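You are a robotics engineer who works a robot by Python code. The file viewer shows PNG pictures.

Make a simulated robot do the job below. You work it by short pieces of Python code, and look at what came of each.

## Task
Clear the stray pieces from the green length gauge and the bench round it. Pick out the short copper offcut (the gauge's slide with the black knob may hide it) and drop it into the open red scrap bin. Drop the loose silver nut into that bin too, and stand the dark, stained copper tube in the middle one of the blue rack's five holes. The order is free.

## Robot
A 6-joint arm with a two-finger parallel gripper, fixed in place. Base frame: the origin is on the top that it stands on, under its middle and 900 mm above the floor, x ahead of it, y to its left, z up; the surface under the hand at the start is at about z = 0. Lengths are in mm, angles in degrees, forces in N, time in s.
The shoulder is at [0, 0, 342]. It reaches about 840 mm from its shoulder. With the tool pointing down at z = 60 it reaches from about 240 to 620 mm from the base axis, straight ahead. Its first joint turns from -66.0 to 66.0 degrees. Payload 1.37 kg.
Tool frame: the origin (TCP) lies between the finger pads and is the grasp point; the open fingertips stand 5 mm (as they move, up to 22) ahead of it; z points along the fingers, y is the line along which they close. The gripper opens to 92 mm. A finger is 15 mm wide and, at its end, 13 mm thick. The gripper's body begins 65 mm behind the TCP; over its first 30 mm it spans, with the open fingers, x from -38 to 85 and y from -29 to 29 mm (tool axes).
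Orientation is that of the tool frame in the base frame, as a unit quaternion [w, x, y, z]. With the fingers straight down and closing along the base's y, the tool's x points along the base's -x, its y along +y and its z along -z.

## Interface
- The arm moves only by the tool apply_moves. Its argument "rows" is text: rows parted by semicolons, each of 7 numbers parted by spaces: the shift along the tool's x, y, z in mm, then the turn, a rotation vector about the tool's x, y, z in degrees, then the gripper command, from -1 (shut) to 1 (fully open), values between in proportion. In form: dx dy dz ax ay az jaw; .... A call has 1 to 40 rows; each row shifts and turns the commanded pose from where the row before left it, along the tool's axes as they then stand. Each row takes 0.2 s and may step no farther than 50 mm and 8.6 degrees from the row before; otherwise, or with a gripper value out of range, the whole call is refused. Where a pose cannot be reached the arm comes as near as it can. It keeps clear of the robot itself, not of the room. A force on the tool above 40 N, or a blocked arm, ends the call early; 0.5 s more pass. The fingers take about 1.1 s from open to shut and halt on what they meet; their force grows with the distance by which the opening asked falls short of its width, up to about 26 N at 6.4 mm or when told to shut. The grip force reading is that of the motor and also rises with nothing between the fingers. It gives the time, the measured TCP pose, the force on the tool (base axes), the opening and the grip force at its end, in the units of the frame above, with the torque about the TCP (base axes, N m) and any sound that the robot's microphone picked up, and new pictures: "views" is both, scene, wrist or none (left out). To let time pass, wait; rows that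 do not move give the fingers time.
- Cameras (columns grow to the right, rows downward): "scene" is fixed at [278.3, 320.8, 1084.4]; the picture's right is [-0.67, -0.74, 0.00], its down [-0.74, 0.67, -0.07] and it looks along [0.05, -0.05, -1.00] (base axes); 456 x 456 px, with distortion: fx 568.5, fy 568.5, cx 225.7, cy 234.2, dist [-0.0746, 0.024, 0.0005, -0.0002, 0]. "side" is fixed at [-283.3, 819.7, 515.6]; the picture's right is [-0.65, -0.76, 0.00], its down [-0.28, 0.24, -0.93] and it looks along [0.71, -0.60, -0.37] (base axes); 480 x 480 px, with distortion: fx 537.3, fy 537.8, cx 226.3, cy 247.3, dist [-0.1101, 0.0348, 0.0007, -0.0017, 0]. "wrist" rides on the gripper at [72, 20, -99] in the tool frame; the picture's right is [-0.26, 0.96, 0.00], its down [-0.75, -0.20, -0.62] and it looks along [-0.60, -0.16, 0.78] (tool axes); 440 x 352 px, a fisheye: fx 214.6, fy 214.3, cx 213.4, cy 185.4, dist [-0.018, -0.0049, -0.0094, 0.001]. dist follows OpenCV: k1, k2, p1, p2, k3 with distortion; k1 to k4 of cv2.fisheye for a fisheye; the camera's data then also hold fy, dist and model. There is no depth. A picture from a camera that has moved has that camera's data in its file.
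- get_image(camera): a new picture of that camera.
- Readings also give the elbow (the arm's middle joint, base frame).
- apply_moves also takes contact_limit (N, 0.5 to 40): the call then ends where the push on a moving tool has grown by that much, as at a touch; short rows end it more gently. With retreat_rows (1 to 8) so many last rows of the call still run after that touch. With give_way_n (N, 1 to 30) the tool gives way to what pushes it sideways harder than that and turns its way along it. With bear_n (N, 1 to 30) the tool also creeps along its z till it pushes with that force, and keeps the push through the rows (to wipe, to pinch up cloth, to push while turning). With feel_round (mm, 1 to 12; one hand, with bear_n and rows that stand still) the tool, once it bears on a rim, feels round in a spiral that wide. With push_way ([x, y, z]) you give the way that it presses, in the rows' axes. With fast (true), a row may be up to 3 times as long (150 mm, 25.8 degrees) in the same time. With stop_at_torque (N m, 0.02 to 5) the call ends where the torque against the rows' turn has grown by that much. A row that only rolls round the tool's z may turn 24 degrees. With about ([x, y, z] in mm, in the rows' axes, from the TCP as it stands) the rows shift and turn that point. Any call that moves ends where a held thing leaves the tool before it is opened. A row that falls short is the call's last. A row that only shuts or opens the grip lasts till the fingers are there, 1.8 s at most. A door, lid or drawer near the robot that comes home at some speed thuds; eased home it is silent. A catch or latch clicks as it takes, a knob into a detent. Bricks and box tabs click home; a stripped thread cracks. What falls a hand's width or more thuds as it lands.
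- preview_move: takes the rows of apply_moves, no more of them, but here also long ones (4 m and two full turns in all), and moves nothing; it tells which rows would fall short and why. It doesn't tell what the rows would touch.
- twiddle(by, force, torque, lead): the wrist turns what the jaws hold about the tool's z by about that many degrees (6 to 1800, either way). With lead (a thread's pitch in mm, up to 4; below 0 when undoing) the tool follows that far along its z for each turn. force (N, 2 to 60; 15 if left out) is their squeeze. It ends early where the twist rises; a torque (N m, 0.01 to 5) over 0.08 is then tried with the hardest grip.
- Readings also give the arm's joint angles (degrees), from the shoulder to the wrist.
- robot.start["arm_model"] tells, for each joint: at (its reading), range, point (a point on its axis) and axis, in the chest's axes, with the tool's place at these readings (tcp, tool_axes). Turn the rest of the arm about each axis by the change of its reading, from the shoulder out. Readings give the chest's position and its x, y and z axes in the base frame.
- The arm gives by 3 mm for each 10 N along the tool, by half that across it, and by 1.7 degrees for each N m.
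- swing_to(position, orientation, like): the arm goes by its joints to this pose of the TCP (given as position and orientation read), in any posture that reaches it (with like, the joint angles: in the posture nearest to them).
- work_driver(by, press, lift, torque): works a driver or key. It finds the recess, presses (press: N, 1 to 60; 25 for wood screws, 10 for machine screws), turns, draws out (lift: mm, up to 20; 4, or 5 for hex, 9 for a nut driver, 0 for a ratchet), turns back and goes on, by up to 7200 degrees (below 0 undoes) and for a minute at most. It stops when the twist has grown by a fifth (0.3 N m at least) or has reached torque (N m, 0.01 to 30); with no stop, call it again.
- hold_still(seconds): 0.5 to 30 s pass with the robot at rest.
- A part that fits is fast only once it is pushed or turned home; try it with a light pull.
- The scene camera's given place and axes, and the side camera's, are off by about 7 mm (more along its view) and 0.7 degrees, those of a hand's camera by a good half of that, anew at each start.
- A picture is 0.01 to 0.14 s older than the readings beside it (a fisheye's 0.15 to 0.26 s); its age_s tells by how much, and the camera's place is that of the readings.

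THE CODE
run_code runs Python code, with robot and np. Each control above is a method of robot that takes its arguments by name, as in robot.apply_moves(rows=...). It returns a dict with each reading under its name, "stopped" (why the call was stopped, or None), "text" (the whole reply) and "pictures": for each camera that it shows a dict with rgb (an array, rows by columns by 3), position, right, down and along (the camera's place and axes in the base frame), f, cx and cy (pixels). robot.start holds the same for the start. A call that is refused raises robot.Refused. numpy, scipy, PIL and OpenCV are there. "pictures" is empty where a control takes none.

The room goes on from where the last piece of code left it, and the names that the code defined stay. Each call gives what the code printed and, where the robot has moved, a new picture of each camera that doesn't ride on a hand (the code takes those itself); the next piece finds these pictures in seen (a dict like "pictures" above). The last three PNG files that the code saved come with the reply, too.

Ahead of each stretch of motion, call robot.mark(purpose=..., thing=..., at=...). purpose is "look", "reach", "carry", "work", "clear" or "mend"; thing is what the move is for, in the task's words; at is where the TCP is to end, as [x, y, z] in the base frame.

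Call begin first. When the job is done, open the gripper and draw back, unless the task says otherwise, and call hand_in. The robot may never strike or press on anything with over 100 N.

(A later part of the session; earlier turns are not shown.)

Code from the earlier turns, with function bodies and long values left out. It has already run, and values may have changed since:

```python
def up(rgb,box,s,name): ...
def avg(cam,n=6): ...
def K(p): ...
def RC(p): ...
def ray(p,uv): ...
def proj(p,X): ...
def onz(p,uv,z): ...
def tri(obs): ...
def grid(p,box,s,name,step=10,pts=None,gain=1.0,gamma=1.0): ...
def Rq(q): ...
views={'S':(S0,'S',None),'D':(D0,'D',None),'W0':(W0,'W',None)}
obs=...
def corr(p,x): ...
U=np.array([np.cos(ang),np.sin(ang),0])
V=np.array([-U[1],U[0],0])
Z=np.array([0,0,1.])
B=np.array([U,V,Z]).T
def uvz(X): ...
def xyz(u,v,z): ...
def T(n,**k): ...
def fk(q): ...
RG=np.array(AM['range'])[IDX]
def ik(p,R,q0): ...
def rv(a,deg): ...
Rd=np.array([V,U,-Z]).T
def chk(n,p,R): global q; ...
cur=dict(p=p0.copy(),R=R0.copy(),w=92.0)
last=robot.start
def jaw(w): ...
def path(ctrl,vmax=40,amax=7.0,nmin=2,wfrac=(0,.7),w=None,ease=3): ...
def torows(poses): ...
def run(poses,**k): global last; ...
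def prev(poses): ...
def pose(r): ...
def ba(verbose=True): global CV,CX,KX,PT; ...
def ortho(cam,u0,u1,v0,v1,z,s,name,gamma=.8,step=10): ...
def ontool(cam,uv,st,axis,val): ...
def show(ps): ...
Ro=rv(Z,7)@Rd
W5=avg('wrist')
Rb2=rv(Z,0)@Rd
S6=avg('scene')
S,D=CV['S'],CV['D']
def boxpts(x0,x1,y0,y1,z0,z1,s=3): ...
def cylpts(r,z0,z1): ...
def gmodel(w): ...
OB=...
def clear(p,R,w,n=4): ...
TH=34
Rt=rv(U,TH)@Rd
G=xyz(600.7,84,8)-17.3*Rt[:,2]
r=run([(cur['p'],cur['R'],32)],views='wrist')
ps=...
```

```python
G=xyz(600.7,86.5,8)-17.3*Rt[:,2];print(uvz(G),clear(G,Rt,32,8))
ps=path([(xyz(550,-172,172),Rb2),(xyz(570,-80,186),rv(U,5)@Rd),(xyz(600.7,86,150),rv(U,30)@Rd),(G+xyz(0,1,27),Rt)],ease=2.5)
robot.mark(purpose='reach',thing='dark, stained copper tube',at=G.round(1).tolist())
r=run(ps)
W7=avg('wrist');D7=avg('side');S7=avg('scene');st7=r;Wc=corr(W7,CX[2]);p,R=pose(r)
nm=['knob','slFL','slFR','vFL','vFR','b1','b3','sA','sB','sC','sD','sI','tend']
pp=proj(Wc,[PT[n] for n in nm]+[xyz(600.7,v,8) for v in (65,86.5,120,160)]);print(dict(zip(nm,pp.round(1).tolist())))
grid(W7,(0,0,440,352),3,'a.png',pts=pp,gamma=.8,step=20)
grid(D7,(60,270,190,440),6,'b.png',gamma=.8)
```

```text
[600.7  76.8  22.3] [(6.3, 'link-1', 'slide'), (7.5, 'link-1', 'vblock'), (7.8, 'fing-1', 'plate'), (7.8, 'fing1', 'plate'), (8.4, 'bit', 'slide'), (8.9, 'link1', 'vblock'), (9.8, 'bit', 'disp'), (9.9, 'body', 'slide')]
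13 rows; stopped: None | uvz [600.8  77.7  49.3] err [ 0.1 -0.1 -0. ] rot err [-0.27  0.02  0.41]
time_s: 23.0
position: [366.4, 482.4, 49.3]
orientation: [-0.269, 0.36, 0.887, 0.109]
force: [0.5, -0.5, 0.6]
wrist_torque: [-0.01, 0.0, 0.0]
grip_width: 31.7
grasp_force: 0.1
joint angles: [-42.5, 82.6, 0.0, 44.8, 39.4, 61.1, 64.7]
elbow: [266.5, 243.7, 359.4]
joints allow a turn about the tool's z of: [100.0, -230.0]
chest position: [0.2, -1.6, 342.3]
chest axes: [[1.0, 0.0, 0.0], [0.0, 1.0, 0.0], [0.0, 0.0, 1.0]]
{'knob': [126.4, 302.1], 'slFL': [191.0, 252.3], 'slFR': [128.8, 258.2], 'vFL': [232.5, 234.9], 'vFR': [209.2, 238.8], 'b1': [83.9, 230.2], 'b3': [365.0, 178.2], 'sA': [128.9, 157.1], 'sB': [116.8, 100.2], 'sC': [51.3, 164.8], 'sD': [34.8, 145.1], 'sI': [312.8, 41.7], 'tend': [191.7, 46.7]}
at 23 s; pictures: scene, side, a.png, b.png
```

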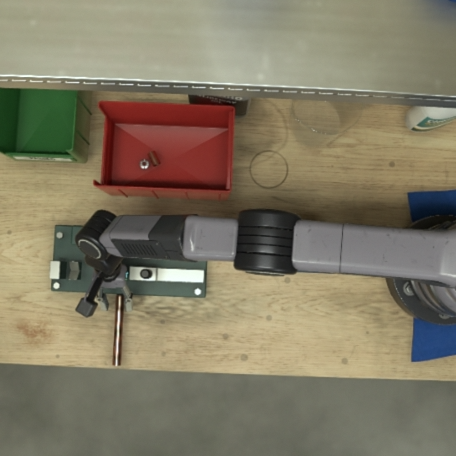

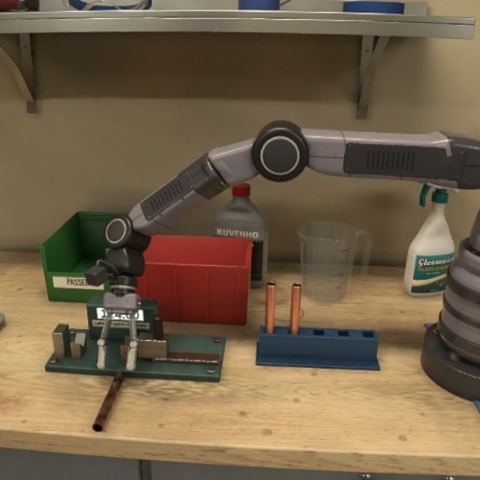

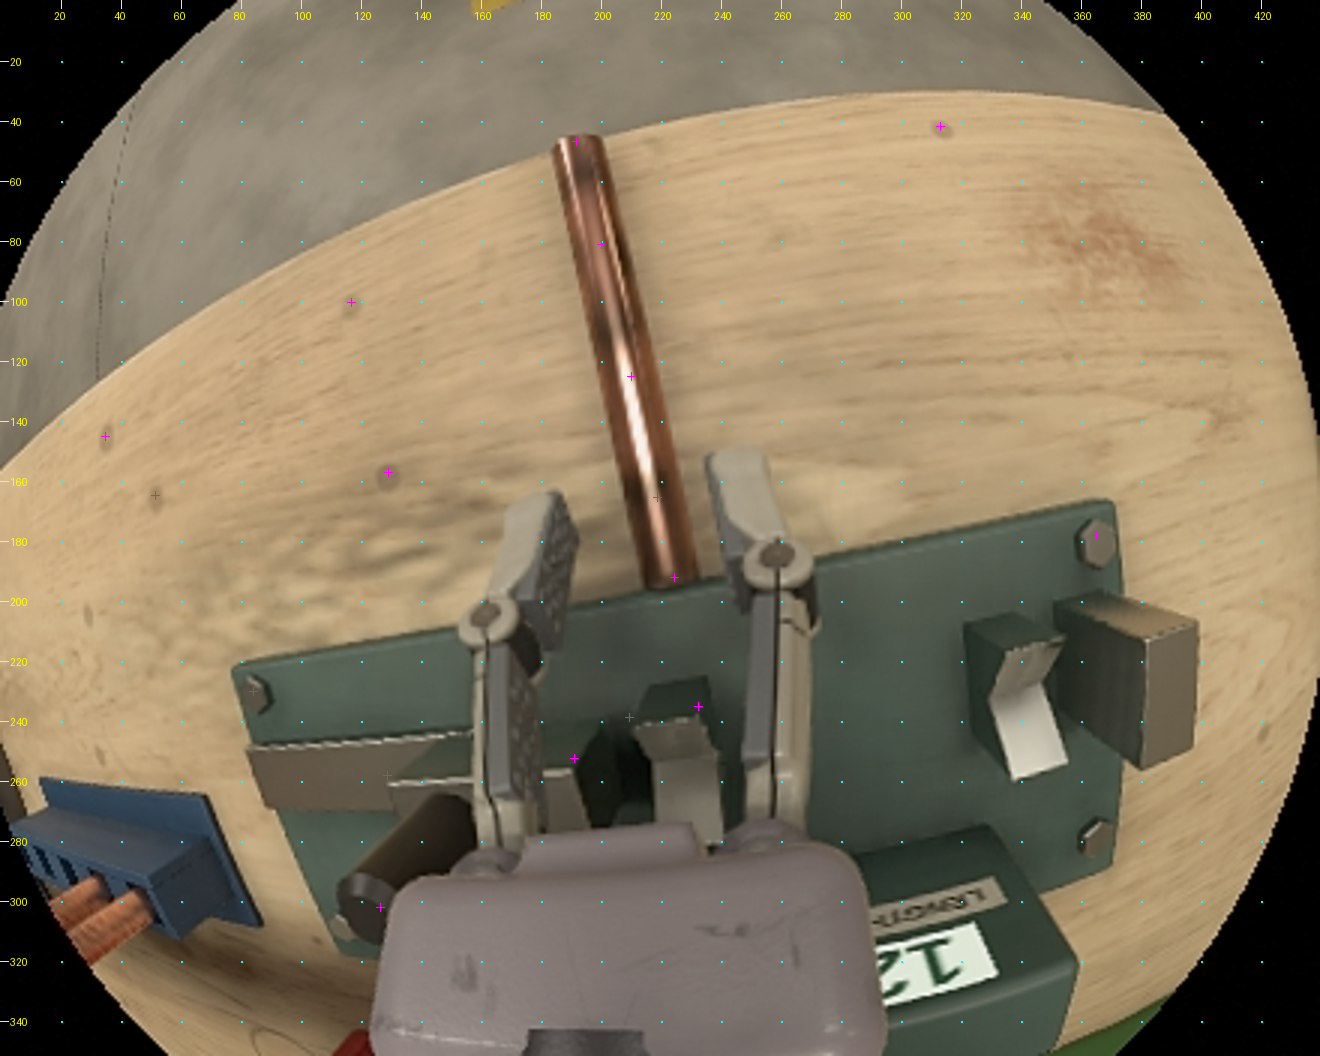

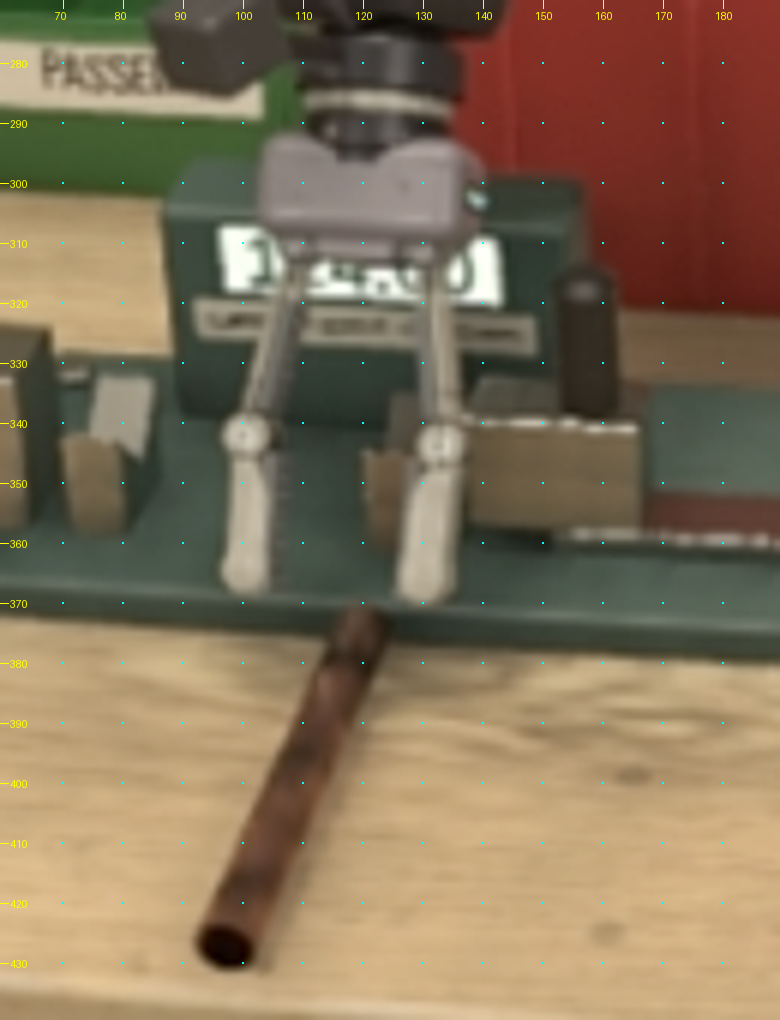

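```python
r=run(path([(G+xyz(-.5,-1,-.3),Rt)],vmax=7,ease=0),contact_limit=3,views='wrist')
grid(r['pictures']['wrist'],(110,30,330,290),4,'a.png',gamma=.8,step=20)
if not r['stopped']:
    r=run([(cur['p'],cur['R'],0)])
    W8=avg('wrist');st8=r
    grid(W8,(110,30,330,290),4,'b.png',gamma=.8,step=20)
grid(avg('side',4),(75,310,165,440),8,'c.png',gamma=.8)
```

```text
4 rows; stopped: None | uvz [600.3  75.   22.3] err [ 0.1 -0.8  0.3] rot err [-0.27  0.02  0.41]
time_s: 24.6
position: [368.0, 480.2, 22.3]
orientation: [-0.269, 0.36, 0.887, 0.109]
force: [0.5, 0.2, -0.9]
wrist_torque: [0.02, -0.03, -0.01]
grip_width: 31.7
grasp_force: 0.1
joint angles: [-42.4, 86.8, 0.0, 41.0, 39.4, 61.0, 64.4]
elbow: [263.6, 241.5, 329.5]
joints allow a turn about the tool's z of: [100.0, -230.0]
chest position: [0.2, -1.6, 342.3]
chest axes: [[1.0, 0.0, 0.0], [0.0, 1.0, 0.0], [0.0, 0.0, 1.0]]
1 rows; stopped: None | uvz [600.2  74.9  22.7] err [-0.  -0.9  0.7] rot err [-0.27  0.02  0.41]
time_s: 25.3
position: [368.0, 480.0, 22.7]
orientation: [-0.269, 0.36, 0.887, 0.109]
force: [0.7, -0.5, 0.0]
mean force: [-0.16, -0.41, 0.57]
wrist_torque: [-0.01, -0.03, 0.01]
grip_width: 15.9
grasp_force: 25.8
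joint angles: [-42.3, 86.7, 0.0, 41.1, 39.4, 60.9, 64.3]
elbow: [263.6, 241.5, 329.5]
joints allow a turn about the tool's z of: [100.0, -230.0]
chest position: [0.2, -1.6, 342.3]
chest axes: [[1.0, 0.0, 0.0], [0.0, 1.0, 0.0], [0.0, 0.0, 1.0]]
at 25 s; pictures: scene, side, a.png, b.png, c.png
```

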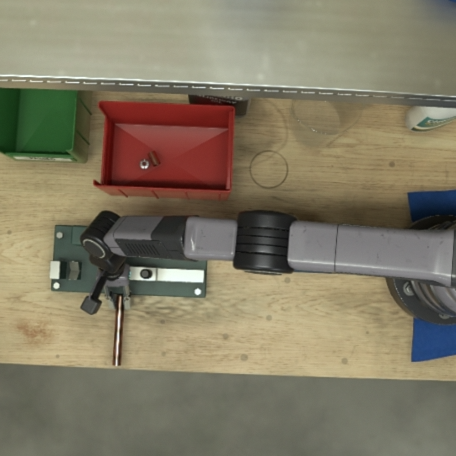

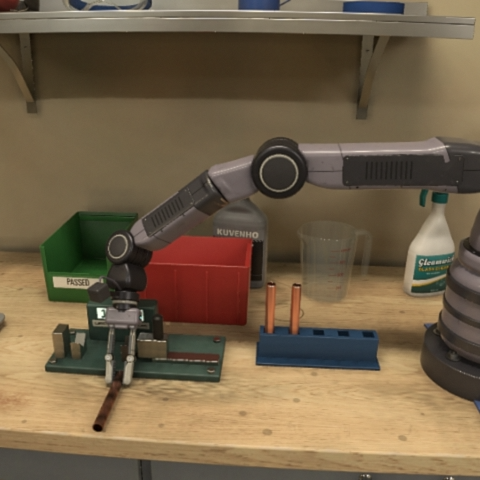

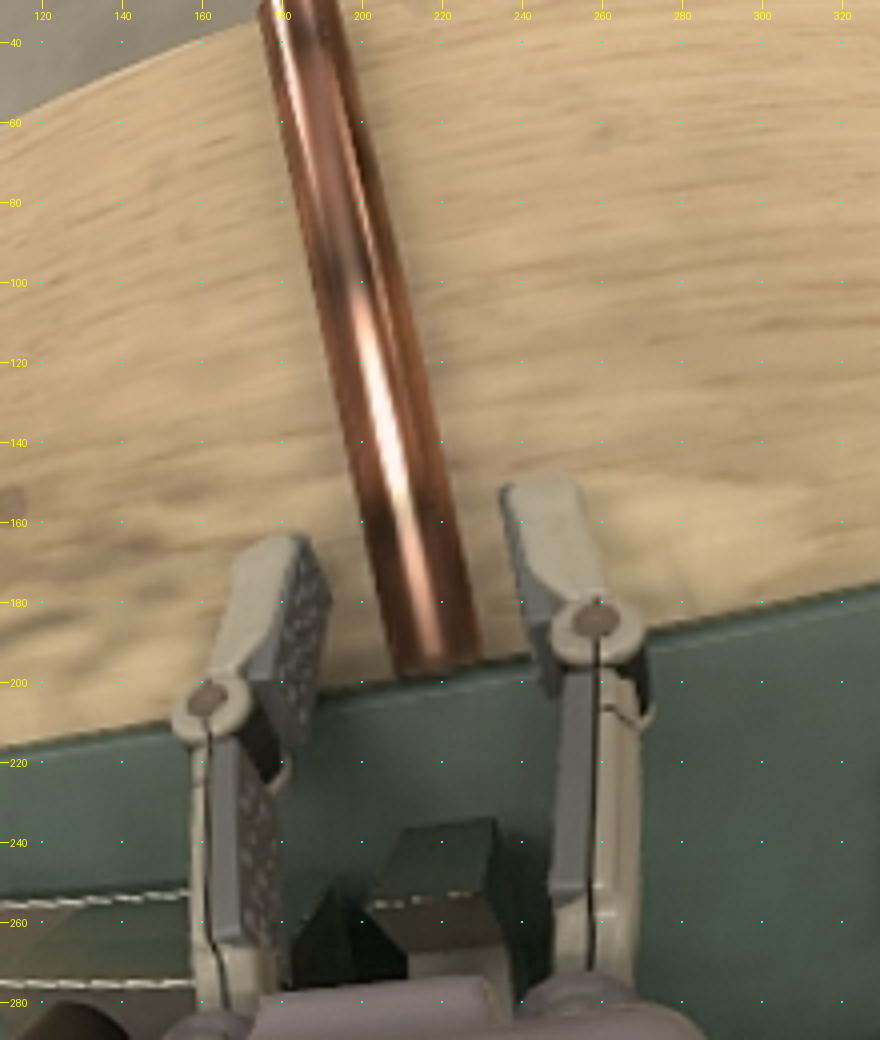

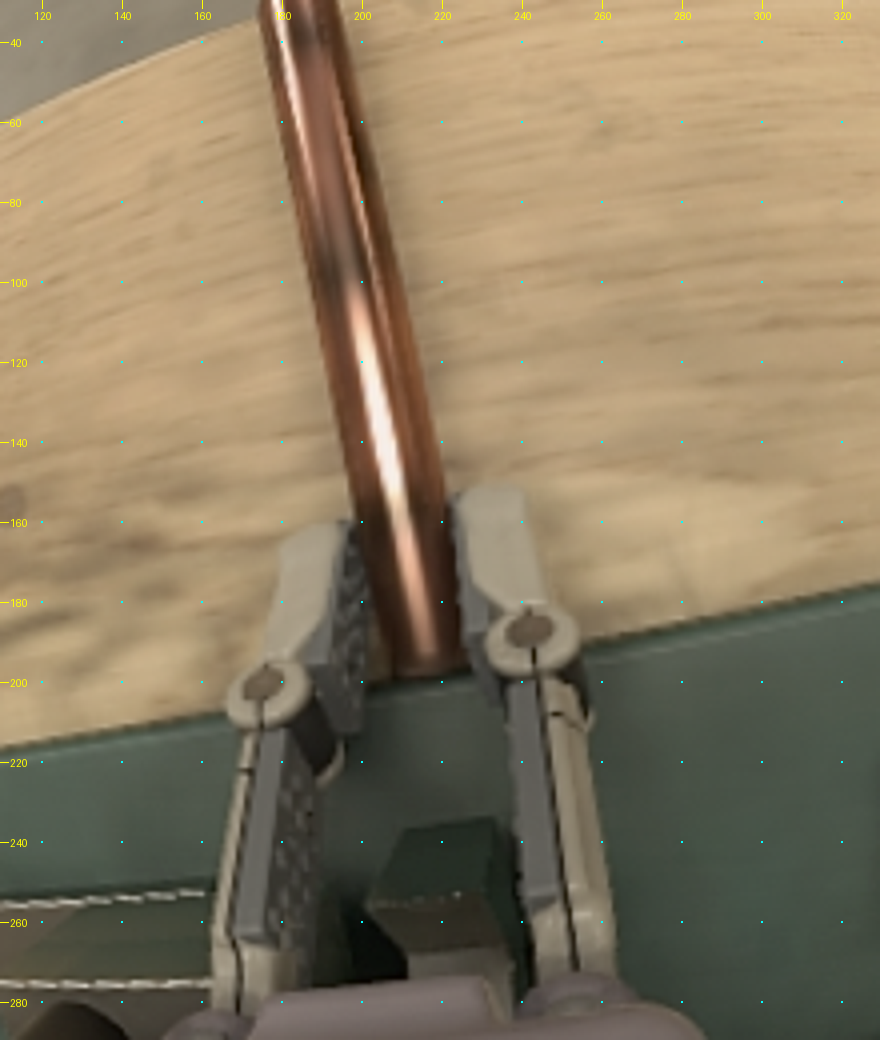

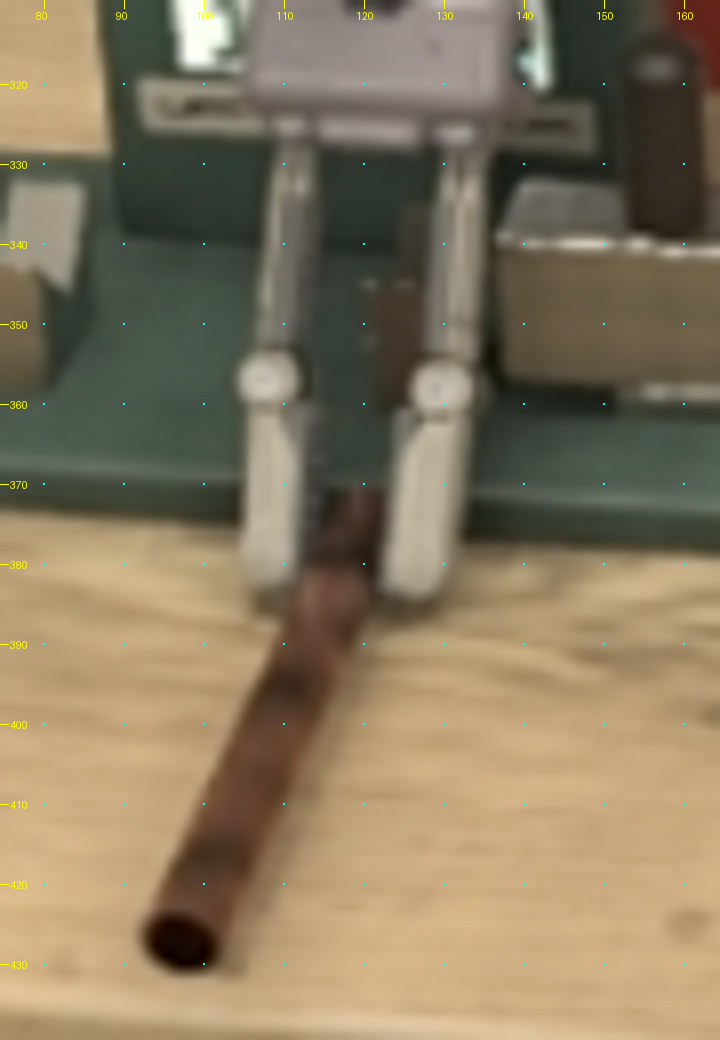

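```python
p,R=pose(st8)
TA=R.T@V;TA[1]=0;TA/=np.linalg.norm(TA);TB=R.T@(xyz(600.2,196.3,8)-p);TB[1]=0;print(TA,TB)
YAW=-34.5
def ins_pose(zb,lean=(0,0),dxy=(0,0)):
    th=np.degrees(np.arctan2(TA[2],TA[0]))
    Ri=rv(U,lean[0])@rv(V,lean[1])@rv(Z,YAW)@rv(U,th-90)@Rd
    h=PT['h3']+xyz(dxy[0],dxy[1],0);a=Ri@TA
    return h+a*(zb-h[2])/a[2]-Ri@TB,Ri
Hh,Ri=ins_pose(64)
robot.mark(purpose='carry',thing='dark, stained copper tube',at=ins_pose(5)[0].round(1).tolist())
r=run(path([(cur['p']+xyz(0,3,25),Rt),(cur['p']+xyz(-3,8,52),rv(U,-3)@Rt)],vmax=22,ease=2))
W9=avg('wrist');st9=r;p,R=pose(r)
def tubepts(st,cam):
    p,R=pose(st);return proj(cam,[p+R@(TB-TA*s) for s in (0,30,60,90,132)])
grid(W8,(140,10,280,220),5,'a.png',gamma=.8,pts=tubepts(st8,corr(W8,CX[2])))
grid(W9,(140,10,280,220),5,'b.png',gamma=.8,pts=tubepts(st9,corr(W9,CX[2])))
grid(avg('side',4),(65,280,165,430),7,'c.png',gamma=.8,pts=tubepts(st9,D))
```

```text
[0.83162018 0.         0.55534482] [92.79320057  0.         79.64238668]
5 rows; stopped: None | uvz [597.   84.1  74.9] err [-0.2  0.3  0.9] rot err [ 0.06 -0.25  0.23]
time_s: 26.8
position: [359.2, 484.2, 74.9]
orientation: [-0.247, 0.363, 0.892, 0.103]
force: [-0.1, 0.7, -1.9]
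wrist_torque: [-0.01, -0.03, -0.01]
grip_width: 15.9
grasp_force: 26.1
joint angles: [-43.8, 77.4, 0.0, 50.8, 37.3, 58.6, 66.4]
elbow: [256.8, 247.7, 390.3]
joints allow a turn about the tool's z of: [100.0, -240.0]
chest position: [0.2, -1.6, 342.3]
chest axes: [[1.0, 0.0, 0.0], [0.0, 1.0, 0.0], [0.0, 0.0, 1.0]]
at 27 s; pictures: scene, side, a.png, b.png, c.png
```

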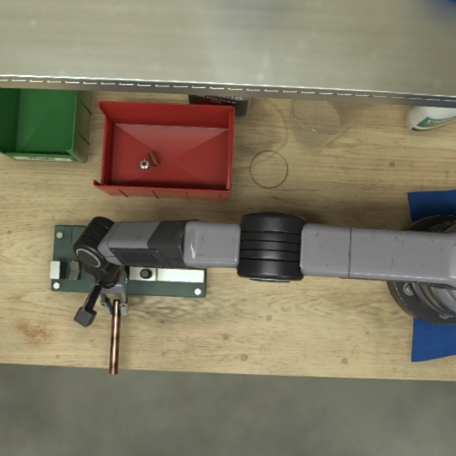

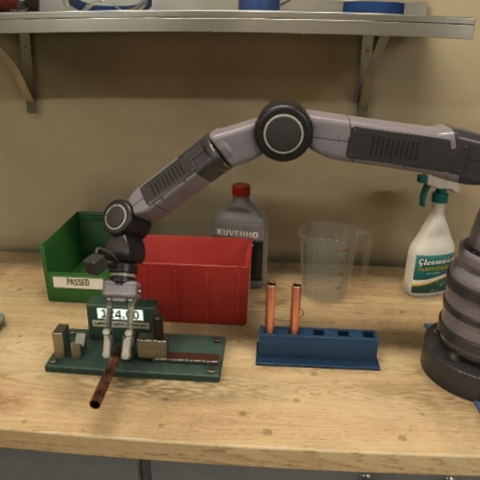

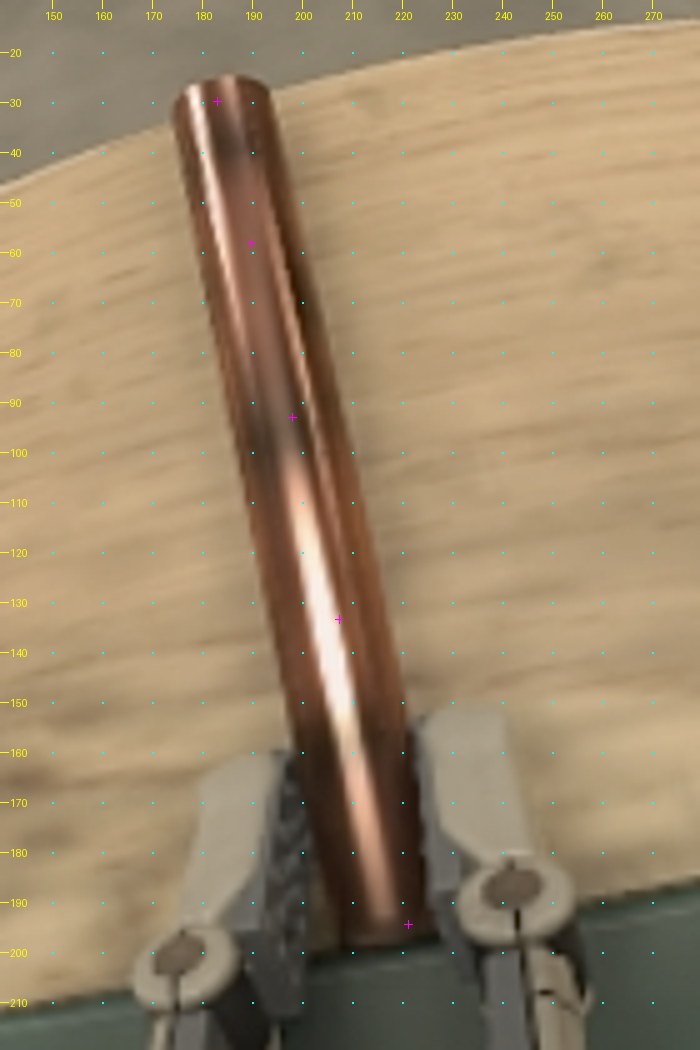

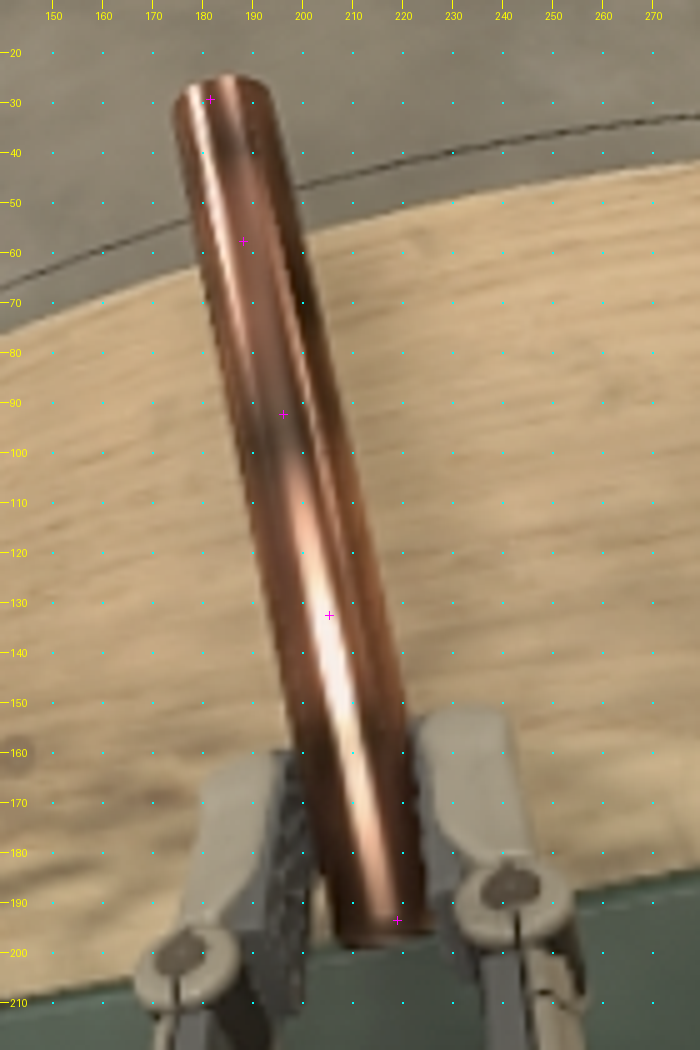

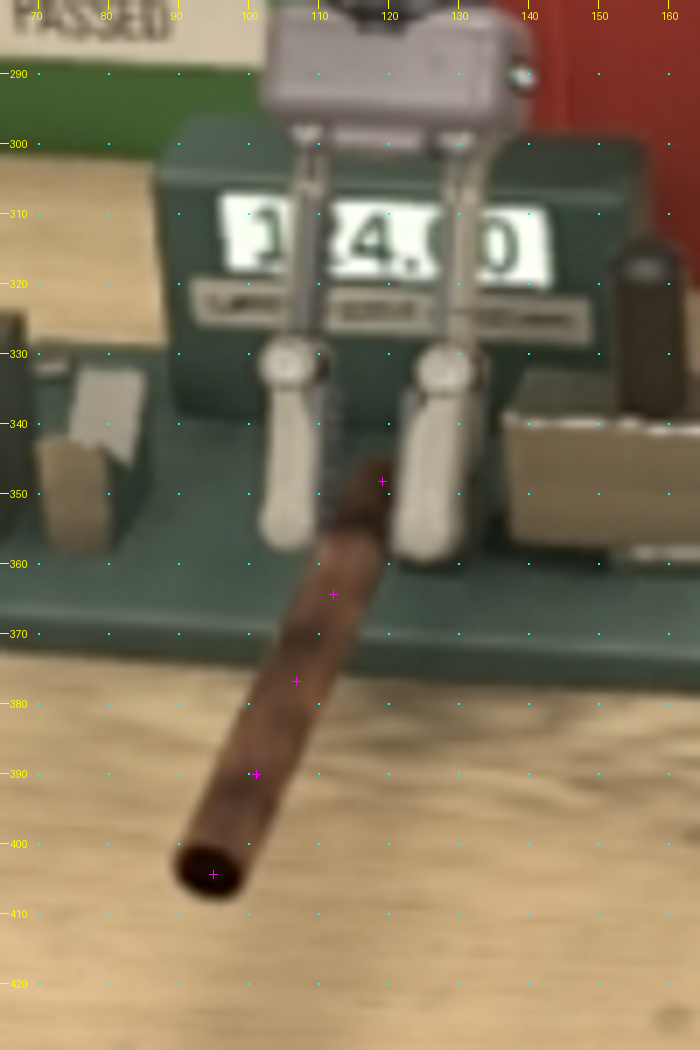

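```python
RGs=RG.copy();RG[5]=[-180,180];RG[0]=[-70,70]
for zb in(64,5):
  for lean in[(0,0),(1,0),(0,1),(-.6,-.8),(.6,.8)]:
    q=np.array([-61,55,0,110,-30,70,165.]);H,Ri=ins_pose(zb,lean);chk('%s %s'%(zb,lean),H,Ri);print('   ',clear(H,Ri,16,2))
def tclear(p,R):
    X=(np.array([TB-TA*s for s in np.linspace(0,132,45)])@R.T+p)@B;out=[]
    for o,b in OB.items():
        lo=np.array(b[0::2]);hi=np.array(b[1::2]);out.append((round(float(np.linalg.norm(np.maximum(0,np.maximum(lo-X,X-hi)),axis=1).min()),1),o))
    for t in('t1','t2'):
        c=PT[t]@B;out.append((round(float(np.hypot(np.maximum(0,np.linalg.norm(X[:,:2]-c[:2],axis=1)-16),np.maximum(0,X[:,2]-c[2])).min()),1),t))
    return sorted(out)[:2],X[0].round()
def Ry(yaw,t): return rv(Z,yaw)@rv(U,t)@Rd
Hh,Ri=ins_pose(64)
ps=path([(xyz(560,90,165),Ry(-3,18)),(xyz(400,60,205),Ry(-25,-20)),(xyz(290,15,200),Ry(-42,-47)),(Hh,Ri)],vmax=32,amax=6.5,ease=2.5)
q=np.array(last['joint angles'])
for x in ps:
    q,e=ik(x[0],x[1],q);print(uvz(x[0]),q.round(0),clear(x[0],x[1],16,1),tclear(*x[:2]))
RG[:]=RGs
prev(ps)
```

```text
64 (0, 0) [-63.2  49.    0.  114.5 -32.8  69.8 169.3] 0.0 elbow [275.5  87.5 554.6] wrist [379.5 120.9 293.2]
    [(36.3, 'fing1', 't2'), (50.8, 'kn1', 't2')]
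64 (1, 0) [-62.6  48.5   0.  114.9 -32.8  69.  168.5] 0.0 elbow [274.8  84.2 556.9] wrist [379.5 116.6 295.7]
    [(36.6, 'fing1', 't2'), (50.7, 'kn1', 't2')]
64 (0, 1) [-63.   49.5   0.  113.5 -32.5  70.8 168.2] 0.0 elbow [277.6  87.2 551.9] wrist [383.7 120.9 291.4]
    [(35.1, 'fing1', 't2'), (49.8, 'fing-1', 't2')]
64 (-0.6, -0.8) [-63.7  48.8   0.  115.1 -33.1  69.4 170.7] 0.0 elbow [274.3  89.8 555.2] wrist [376.1 123.4 293. ]
    [(37.2, 'fing1', 't2'), (51.6, 'kn1', 't2')]
64 (0.6, 0.8) [-62.7  49.1   0.  114.  -32.6  70.1 167.9] 0.0 elbow [276.8  85.3 553.9] wrist [382.9 118.3 293.3]
    [(35.5, 'fing1', 't2'), (50.0, 'fing-1', 't2')]
5 (0, 0) [-63.2  58.    0.  111.9 -34.3  64.4 173.2] 0.0 elbow [303.9  96.6 506.1] wrist [379.5 120.9 234.2]
    [(4.9, 'kn1', 't2'), (6.4, 'fing1', 't2')]
5 (1, 0) [-62.8  57.6   0.  112.2 -34.2  63.7 172.4] 0.0 elbow [303.5  93.9 508.5] wrist [379.5 117.6 236.7]
    [(3.7, 'kn1', 't2'), (5.5, 'fing1', 't2')]
5 (0, 1) [-63.1  58.5   0.  111.1 -33.9  65.4 172. ] 0.0 elbow [305.3  96.2 503.8] wrist [382.7 120.9 232.4]
    [(3.9, 'kn1', 't2'), (5.1, 'fing1', 't2')]
5 (-0.6, -0.8) [-63.6  58.    0.  112.3 -34.7  64.2 174.6] 0.0 elbow [303.1  98.6 506.5] wrist [376.9 122.8 234. ]
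    [(6.4, 'kn1', 't2'), (7.6, 'fing1', 't2')]
5 (0.6, 0.8) [-62.8  58.1   0.  111.4 -34.   64.7 171.8] 0.0 elbow [304.7  94.7 505.7] wrist [382.  118.9 234.3]
    [(3.4, 'kn1', 't2'), (4.9, 'fing1', 't2')]
[594.3  84.3  80.9] [-44.  76.   0.  52.  36.  58.  68.] [(33.3, 'link-1', 'knob')] ([(37.1, 'vblock'), (40.4, 'slide')], array([595., 204.,  58.]))
[585.5  85.2  98.9] [-45.  71.   0.  58.  34.  55.  70.] [(40.6, 'kn-1', 'knob')] ([(47.0, 'slide'), (48.7, 'knob')], array([588., 204.,  70.]))
[568.7  85.6 125.3] [-47.  65.   0.  67.  29.  51.  75.] [(52.6, 'fing-1', 'knob')] ([(44.4, 'knob'), (67.1, 'slide')], array([574., 201.,  86.]))
[548.2  84.6 148.3] [-49.  58.   0.  74.  22.  48.  83.] [(57.9, 'fing1', 'knob')] ([(56.6, 'knob'), (88.0, 'slide')], array([557., 196.,  98.]))
[526.2  82.4 165.3] [-51.  54.   0.  81.  15.  46.  93.] [(64.4, 'fing1', 'knob')] ([(71.3, 'knob'), (103.8, 'slide')], array([539., 187., 104.]))
[503.7  79.1 177.1] [-53.  50.   0.  86.   7.  45. 103.] [(71.9, 'fing1', 'knob')] ([(86.7, 'knob'), (114.3, 'slide')], array([520., 177., 106.]))
[480.6  75.1 184.9] [-54.  47.   0.  91.  -0.  45. 113.] [(83.9, 'fing1', 'knob')] ([(99.1, 'knob'), (120.8, 'slide')], array([500., 165., 104.]))
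[457.3  70.5 190.3] [-56.  44.   0.  95.  -7.  45. 123.] [(99.9, 'fing1', 'knob')] ([(109.8, 'knob'), (113.0, 't1')], array([479., 151., 101.]))
[434.1  65.3 195. ] [-58.  43.   0.  98. -12.  47. 132.] [(98.3, 'fing-1', 't1')] ([(98.2, 't1'), (110.5, 'plate')], array([457., 136.,  98.]))
[411.   59.4 198.7] [-60.  42.   0. 102. -17.  50. 140.] [(86.6, 'fing-1', 't1')] ([(86.8, 't1'), (98.4, 'plate')], array([435., 120.,  95.]))
[388.1  52.8 201.4] [-61.  41.   0. 104. -20.  54. 147.] [(74.3, 'fing1', 't1')] ([(75.3, 't1'), (91.9, 'plate')], array([411., 102.,  92.]))
[365.5  45.3 202.7] [-62.  41.   0. 107. -22.  57. 153.] [(63.7, 'fing1', 't1')] ([(63.8, 't1'), (75.1, 't2')], array([386.,  84.,  88.]))
[343.3  36.8 202.4] [-63.  41.   0. 109. -23.  60. 158.] [(57.9, 'fing1', 't1')] ([(54.8, 't1'), (56.2, 't2')], array([360.,  65.,  85.]))
[322.2  26.7 200.7] [-63.  42.   0. 111. -24.  63. 162.] [(51.1, 'fing1', 't2')] ([(38.3, 't2'), (52.0, 't1')], array([333.,  45.,  80.]))
[303.8  14.3 197.1] [-63.  44.   0. 113. -26.  66. 165.] [(42.6, 'fing1', 't2')] ([(26.2, 't2'), (39.1, 'rack')], array([308.,  21.,  75.]))
[291.8   0.2 191.5] [-63.  46.   0. 114. -29.  68. 168.] [(38.7, 'fing1', 't2')] ([(20.0, 'rack'), (23.5, 't2')], array([289.,  -4.,  69.]))
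[288.5  -8.8 187.1] [-63.  48.   0. 114. -32.  69. 169.] [(36.9, 'fing1', 't2')] ([(15.4, 'rack'), (25.1, 't2')], array([282., -19.,  65.]))
[288.1 -12.1 185.4] [-63.  49.   0. 115. -33.  70. 169.] [(36.3, 'fing1', 't2')] ([(14.0, 'rack'), (26.4, 't2')], array([280., -24.,  64.]))
every row is in reach
at 27 s; pictures: scene, side
```

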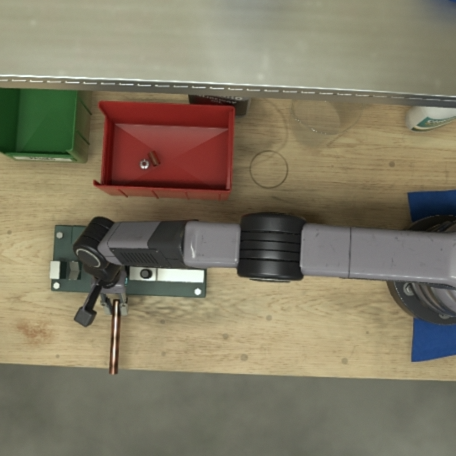

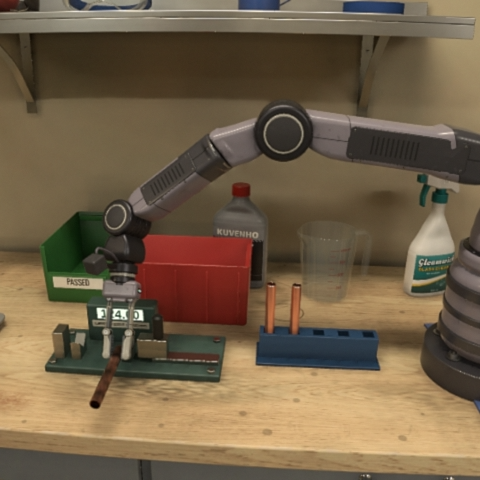

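```python
Hh,Ri=ins_pose(60)
ps=path([(xyz(560,90,165),Ry(-3,18)),(xyz(400,60,205),Ry(-25,-20)),(xyz(290,13,200),Ry(-42,-47)),(Hh,Ri)],vmax=32,amax=6.5,ease=2.5)
r=run(ps)
W10=avg('wrist');D10=avg('side');S10=avg('scene');st10=r;Wc=corr(W10,CX[2])
hp=[PT[n] for n in('h3','h4','h5','t1','t2')]
grid(W10,(60,0,380,260),4,'a.png',gamma=.7,step=20,pts=np.r_[tubepts(r,Wc),proj(Wc,hp)])
grid(D10,(270,230,370,350),10,'b.png',gamma=.7,pts=np.r_[tubepts(r,D),proj(D,hp)])
grid(S10,(240,215,350,300),10,'c.png',gamma=.7,pts=np.r_[tubepts(r,S),proj(S,hp)])
```

```text
18 rows; stopped: None | uvz [286.8 -12.3 180.8] err [-1.3 -0.3 -0.6] rot err [ 0.07 -0.15 -0.01]
time_s: 30.9
position: [210.1, 195.6, 180.8]
orientation: [0.363, 0.562, 0.68, -0.299]
force: [-0.4, 0.1, -1.0]
wrist_torque: [0.01, 0.01, 0.03]
grip_width: 15.9
grasp_force: 25.5
joint angles: [-63.1, 49.5, 0.0, 114.9, -33.0, 69.0, 169.9]
elbow: [132.1, 260.4, 552.8]
joints allow a turn about the tool's z of: [0.0, -340.0]
chest position: [0.2, -1.6, 342.3]
chest axes: [[1.0, 0.0, 0.0], [0.0, 1.0, 0.0], [0.0, 0.0, 1.0]]
at 31 s; pictures: scene, side, a.png, b.png, c.png
```

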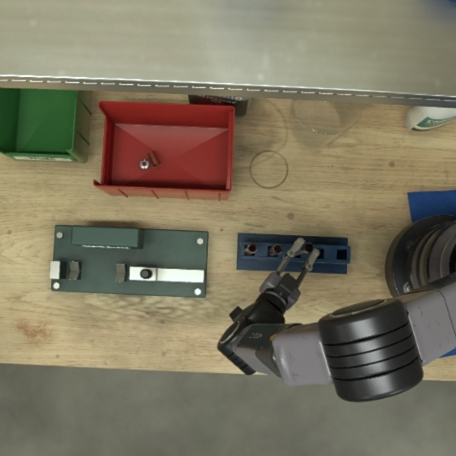

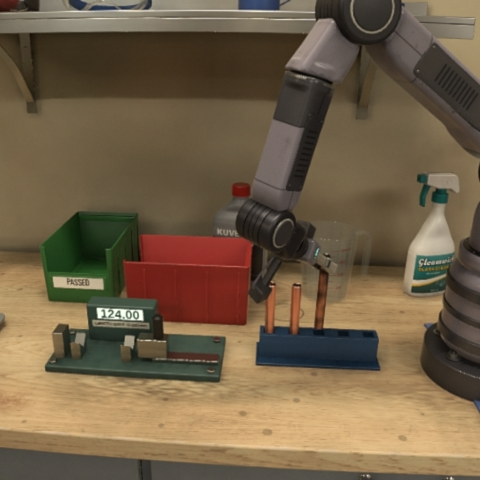

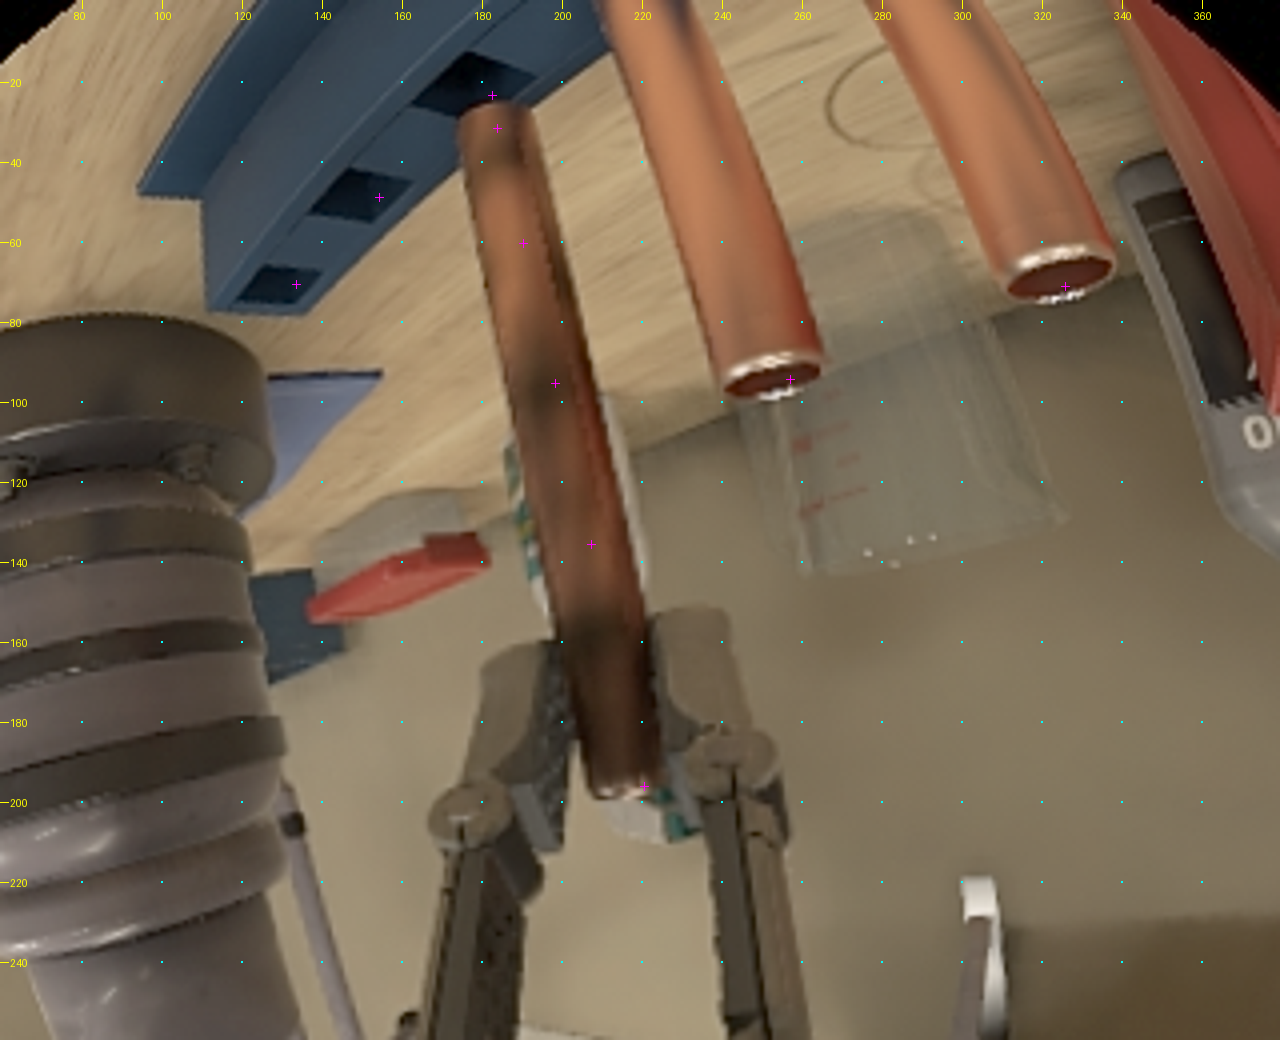

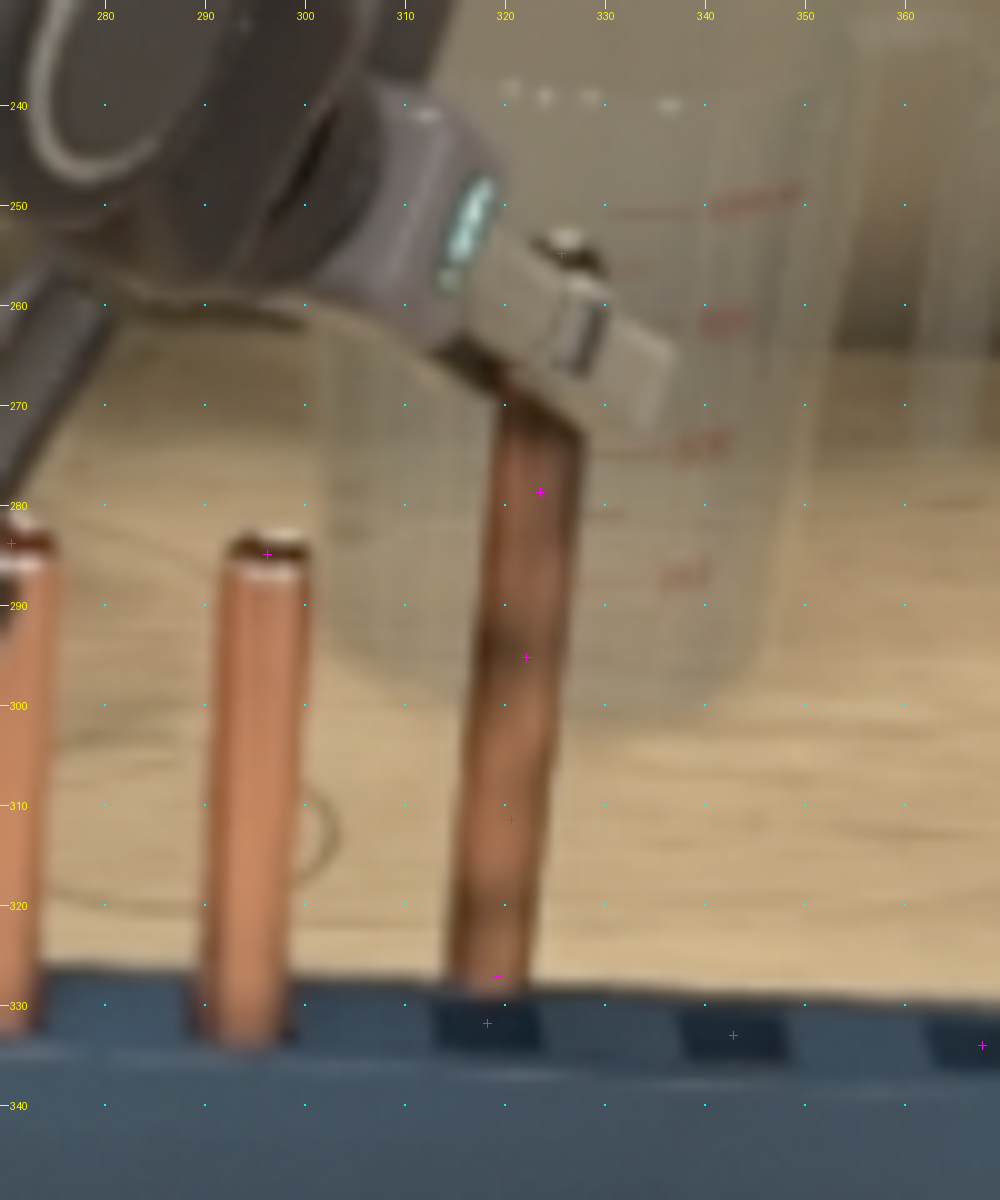

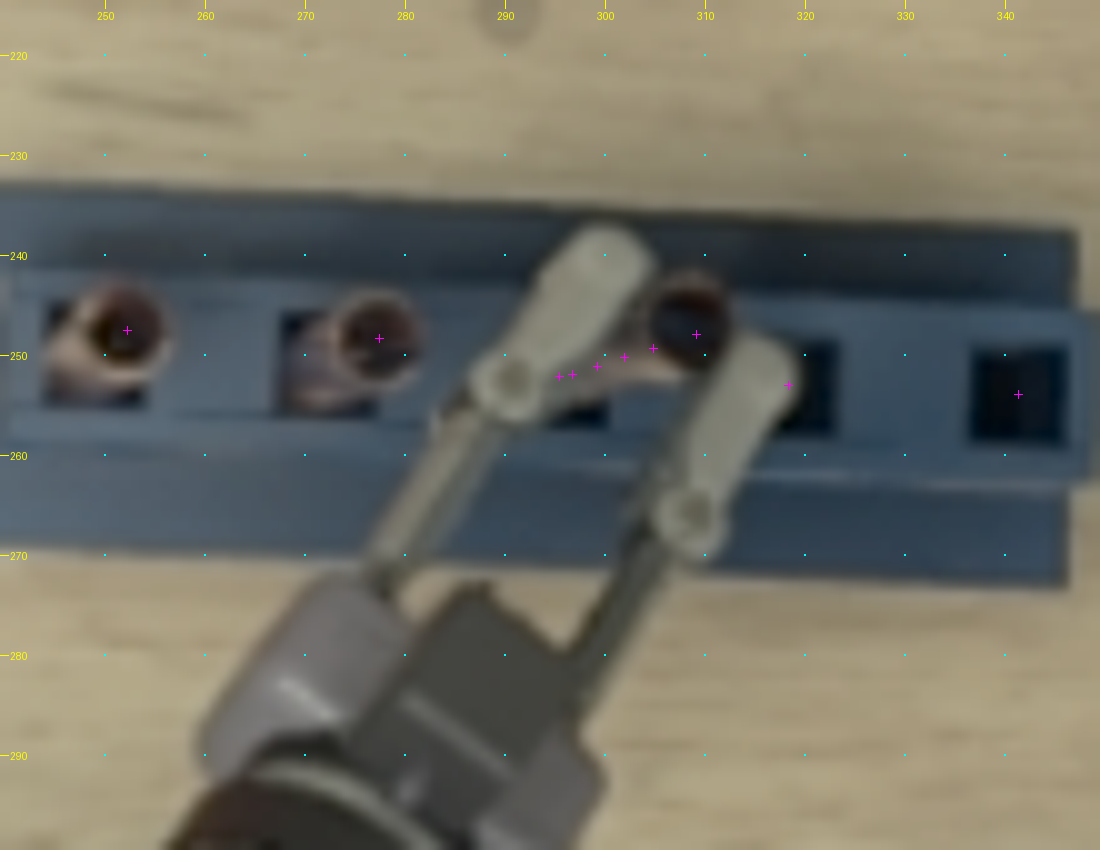

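```python
grid(W10,(110,0,220,85),12,'a.png',gamma=.55)
grid(D10,(300,305,355,345),20,'b.png',gamma=.6,step=5)
def edges(img,row,c0,c1):
    a=img[row-1:row+2,c0:c1].astype(float).mean(0)
    g=np.linalg.norm(np.diff(a,axis=0),axis=1);i=int(np.argmax(g));lo,hi=max(0,i-1),min(len(g),i+2)
    return c0+.5+(np.arange(lo,hi)*g[lo:hi]).sum()/g[lo:hi].sum()
ED=[]
for row in range(276,326,4):
    c=323.6+(row-276)*(318.1-323.6)/50;l=edges(D10['rgb'],row,int(c-7),int(c-1));rr=edges(D10['rgb'],row,int(c+2),int(c+9));ED.append((row,l,rr))
print(np.array(ED).round(2))
EW=[]
for row in (34,44,52,60,70,80,90,130,140,150):
    c=184.3+(row-34)*(209-184.3)/116;hw=10+row/100;l=edges(W10['rgb'],row,int(c-hw-5),int(c-hw+3));rr=edges(W10['rgb'],row,int(c+hw-3),int(c+hw+5));EW.append((row,l,rr))
print(np.array(EW).round(2))
grid(W10,(150,0,350,210),6,'c.png',gamma=.6,pts=[(e[k],e[0]) for e in EW for k in(1,2)])
```

```text
[[276.   318.43 328.11]
 [280.   318.29 327.72]
 [284.   317.75 327.31]
 [288.   317.41 326.67]
 [292.   316.91 326.57]
 [296.   316.66 326.1 ]
 [300.   316.09 325.54]
 [304.   315.62 325.31]
 [308.   315.43 324.69]
 [312.   314.82 324.38]
 [316.   314.64 323.86]
 [320.   314.37 323.34]
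 [324.   313.86 322.81]]
[[ 34.   173.62 194.32]
 [ 44.   175.59 196.75]
 [ 52.   177.34 198.63]
 [ 60.   178.5  200.44]
 [ 70.   180.52 203.14]
 [ 80.   182.3  205.27]
 [ 90.   184.44 207.53]
 [130.   188.89 216.57]
 [140.   194.41 218.47]
 [150.   196.67 220.79]]
at 31 s; pictures: a.png, b.png, c.png
```

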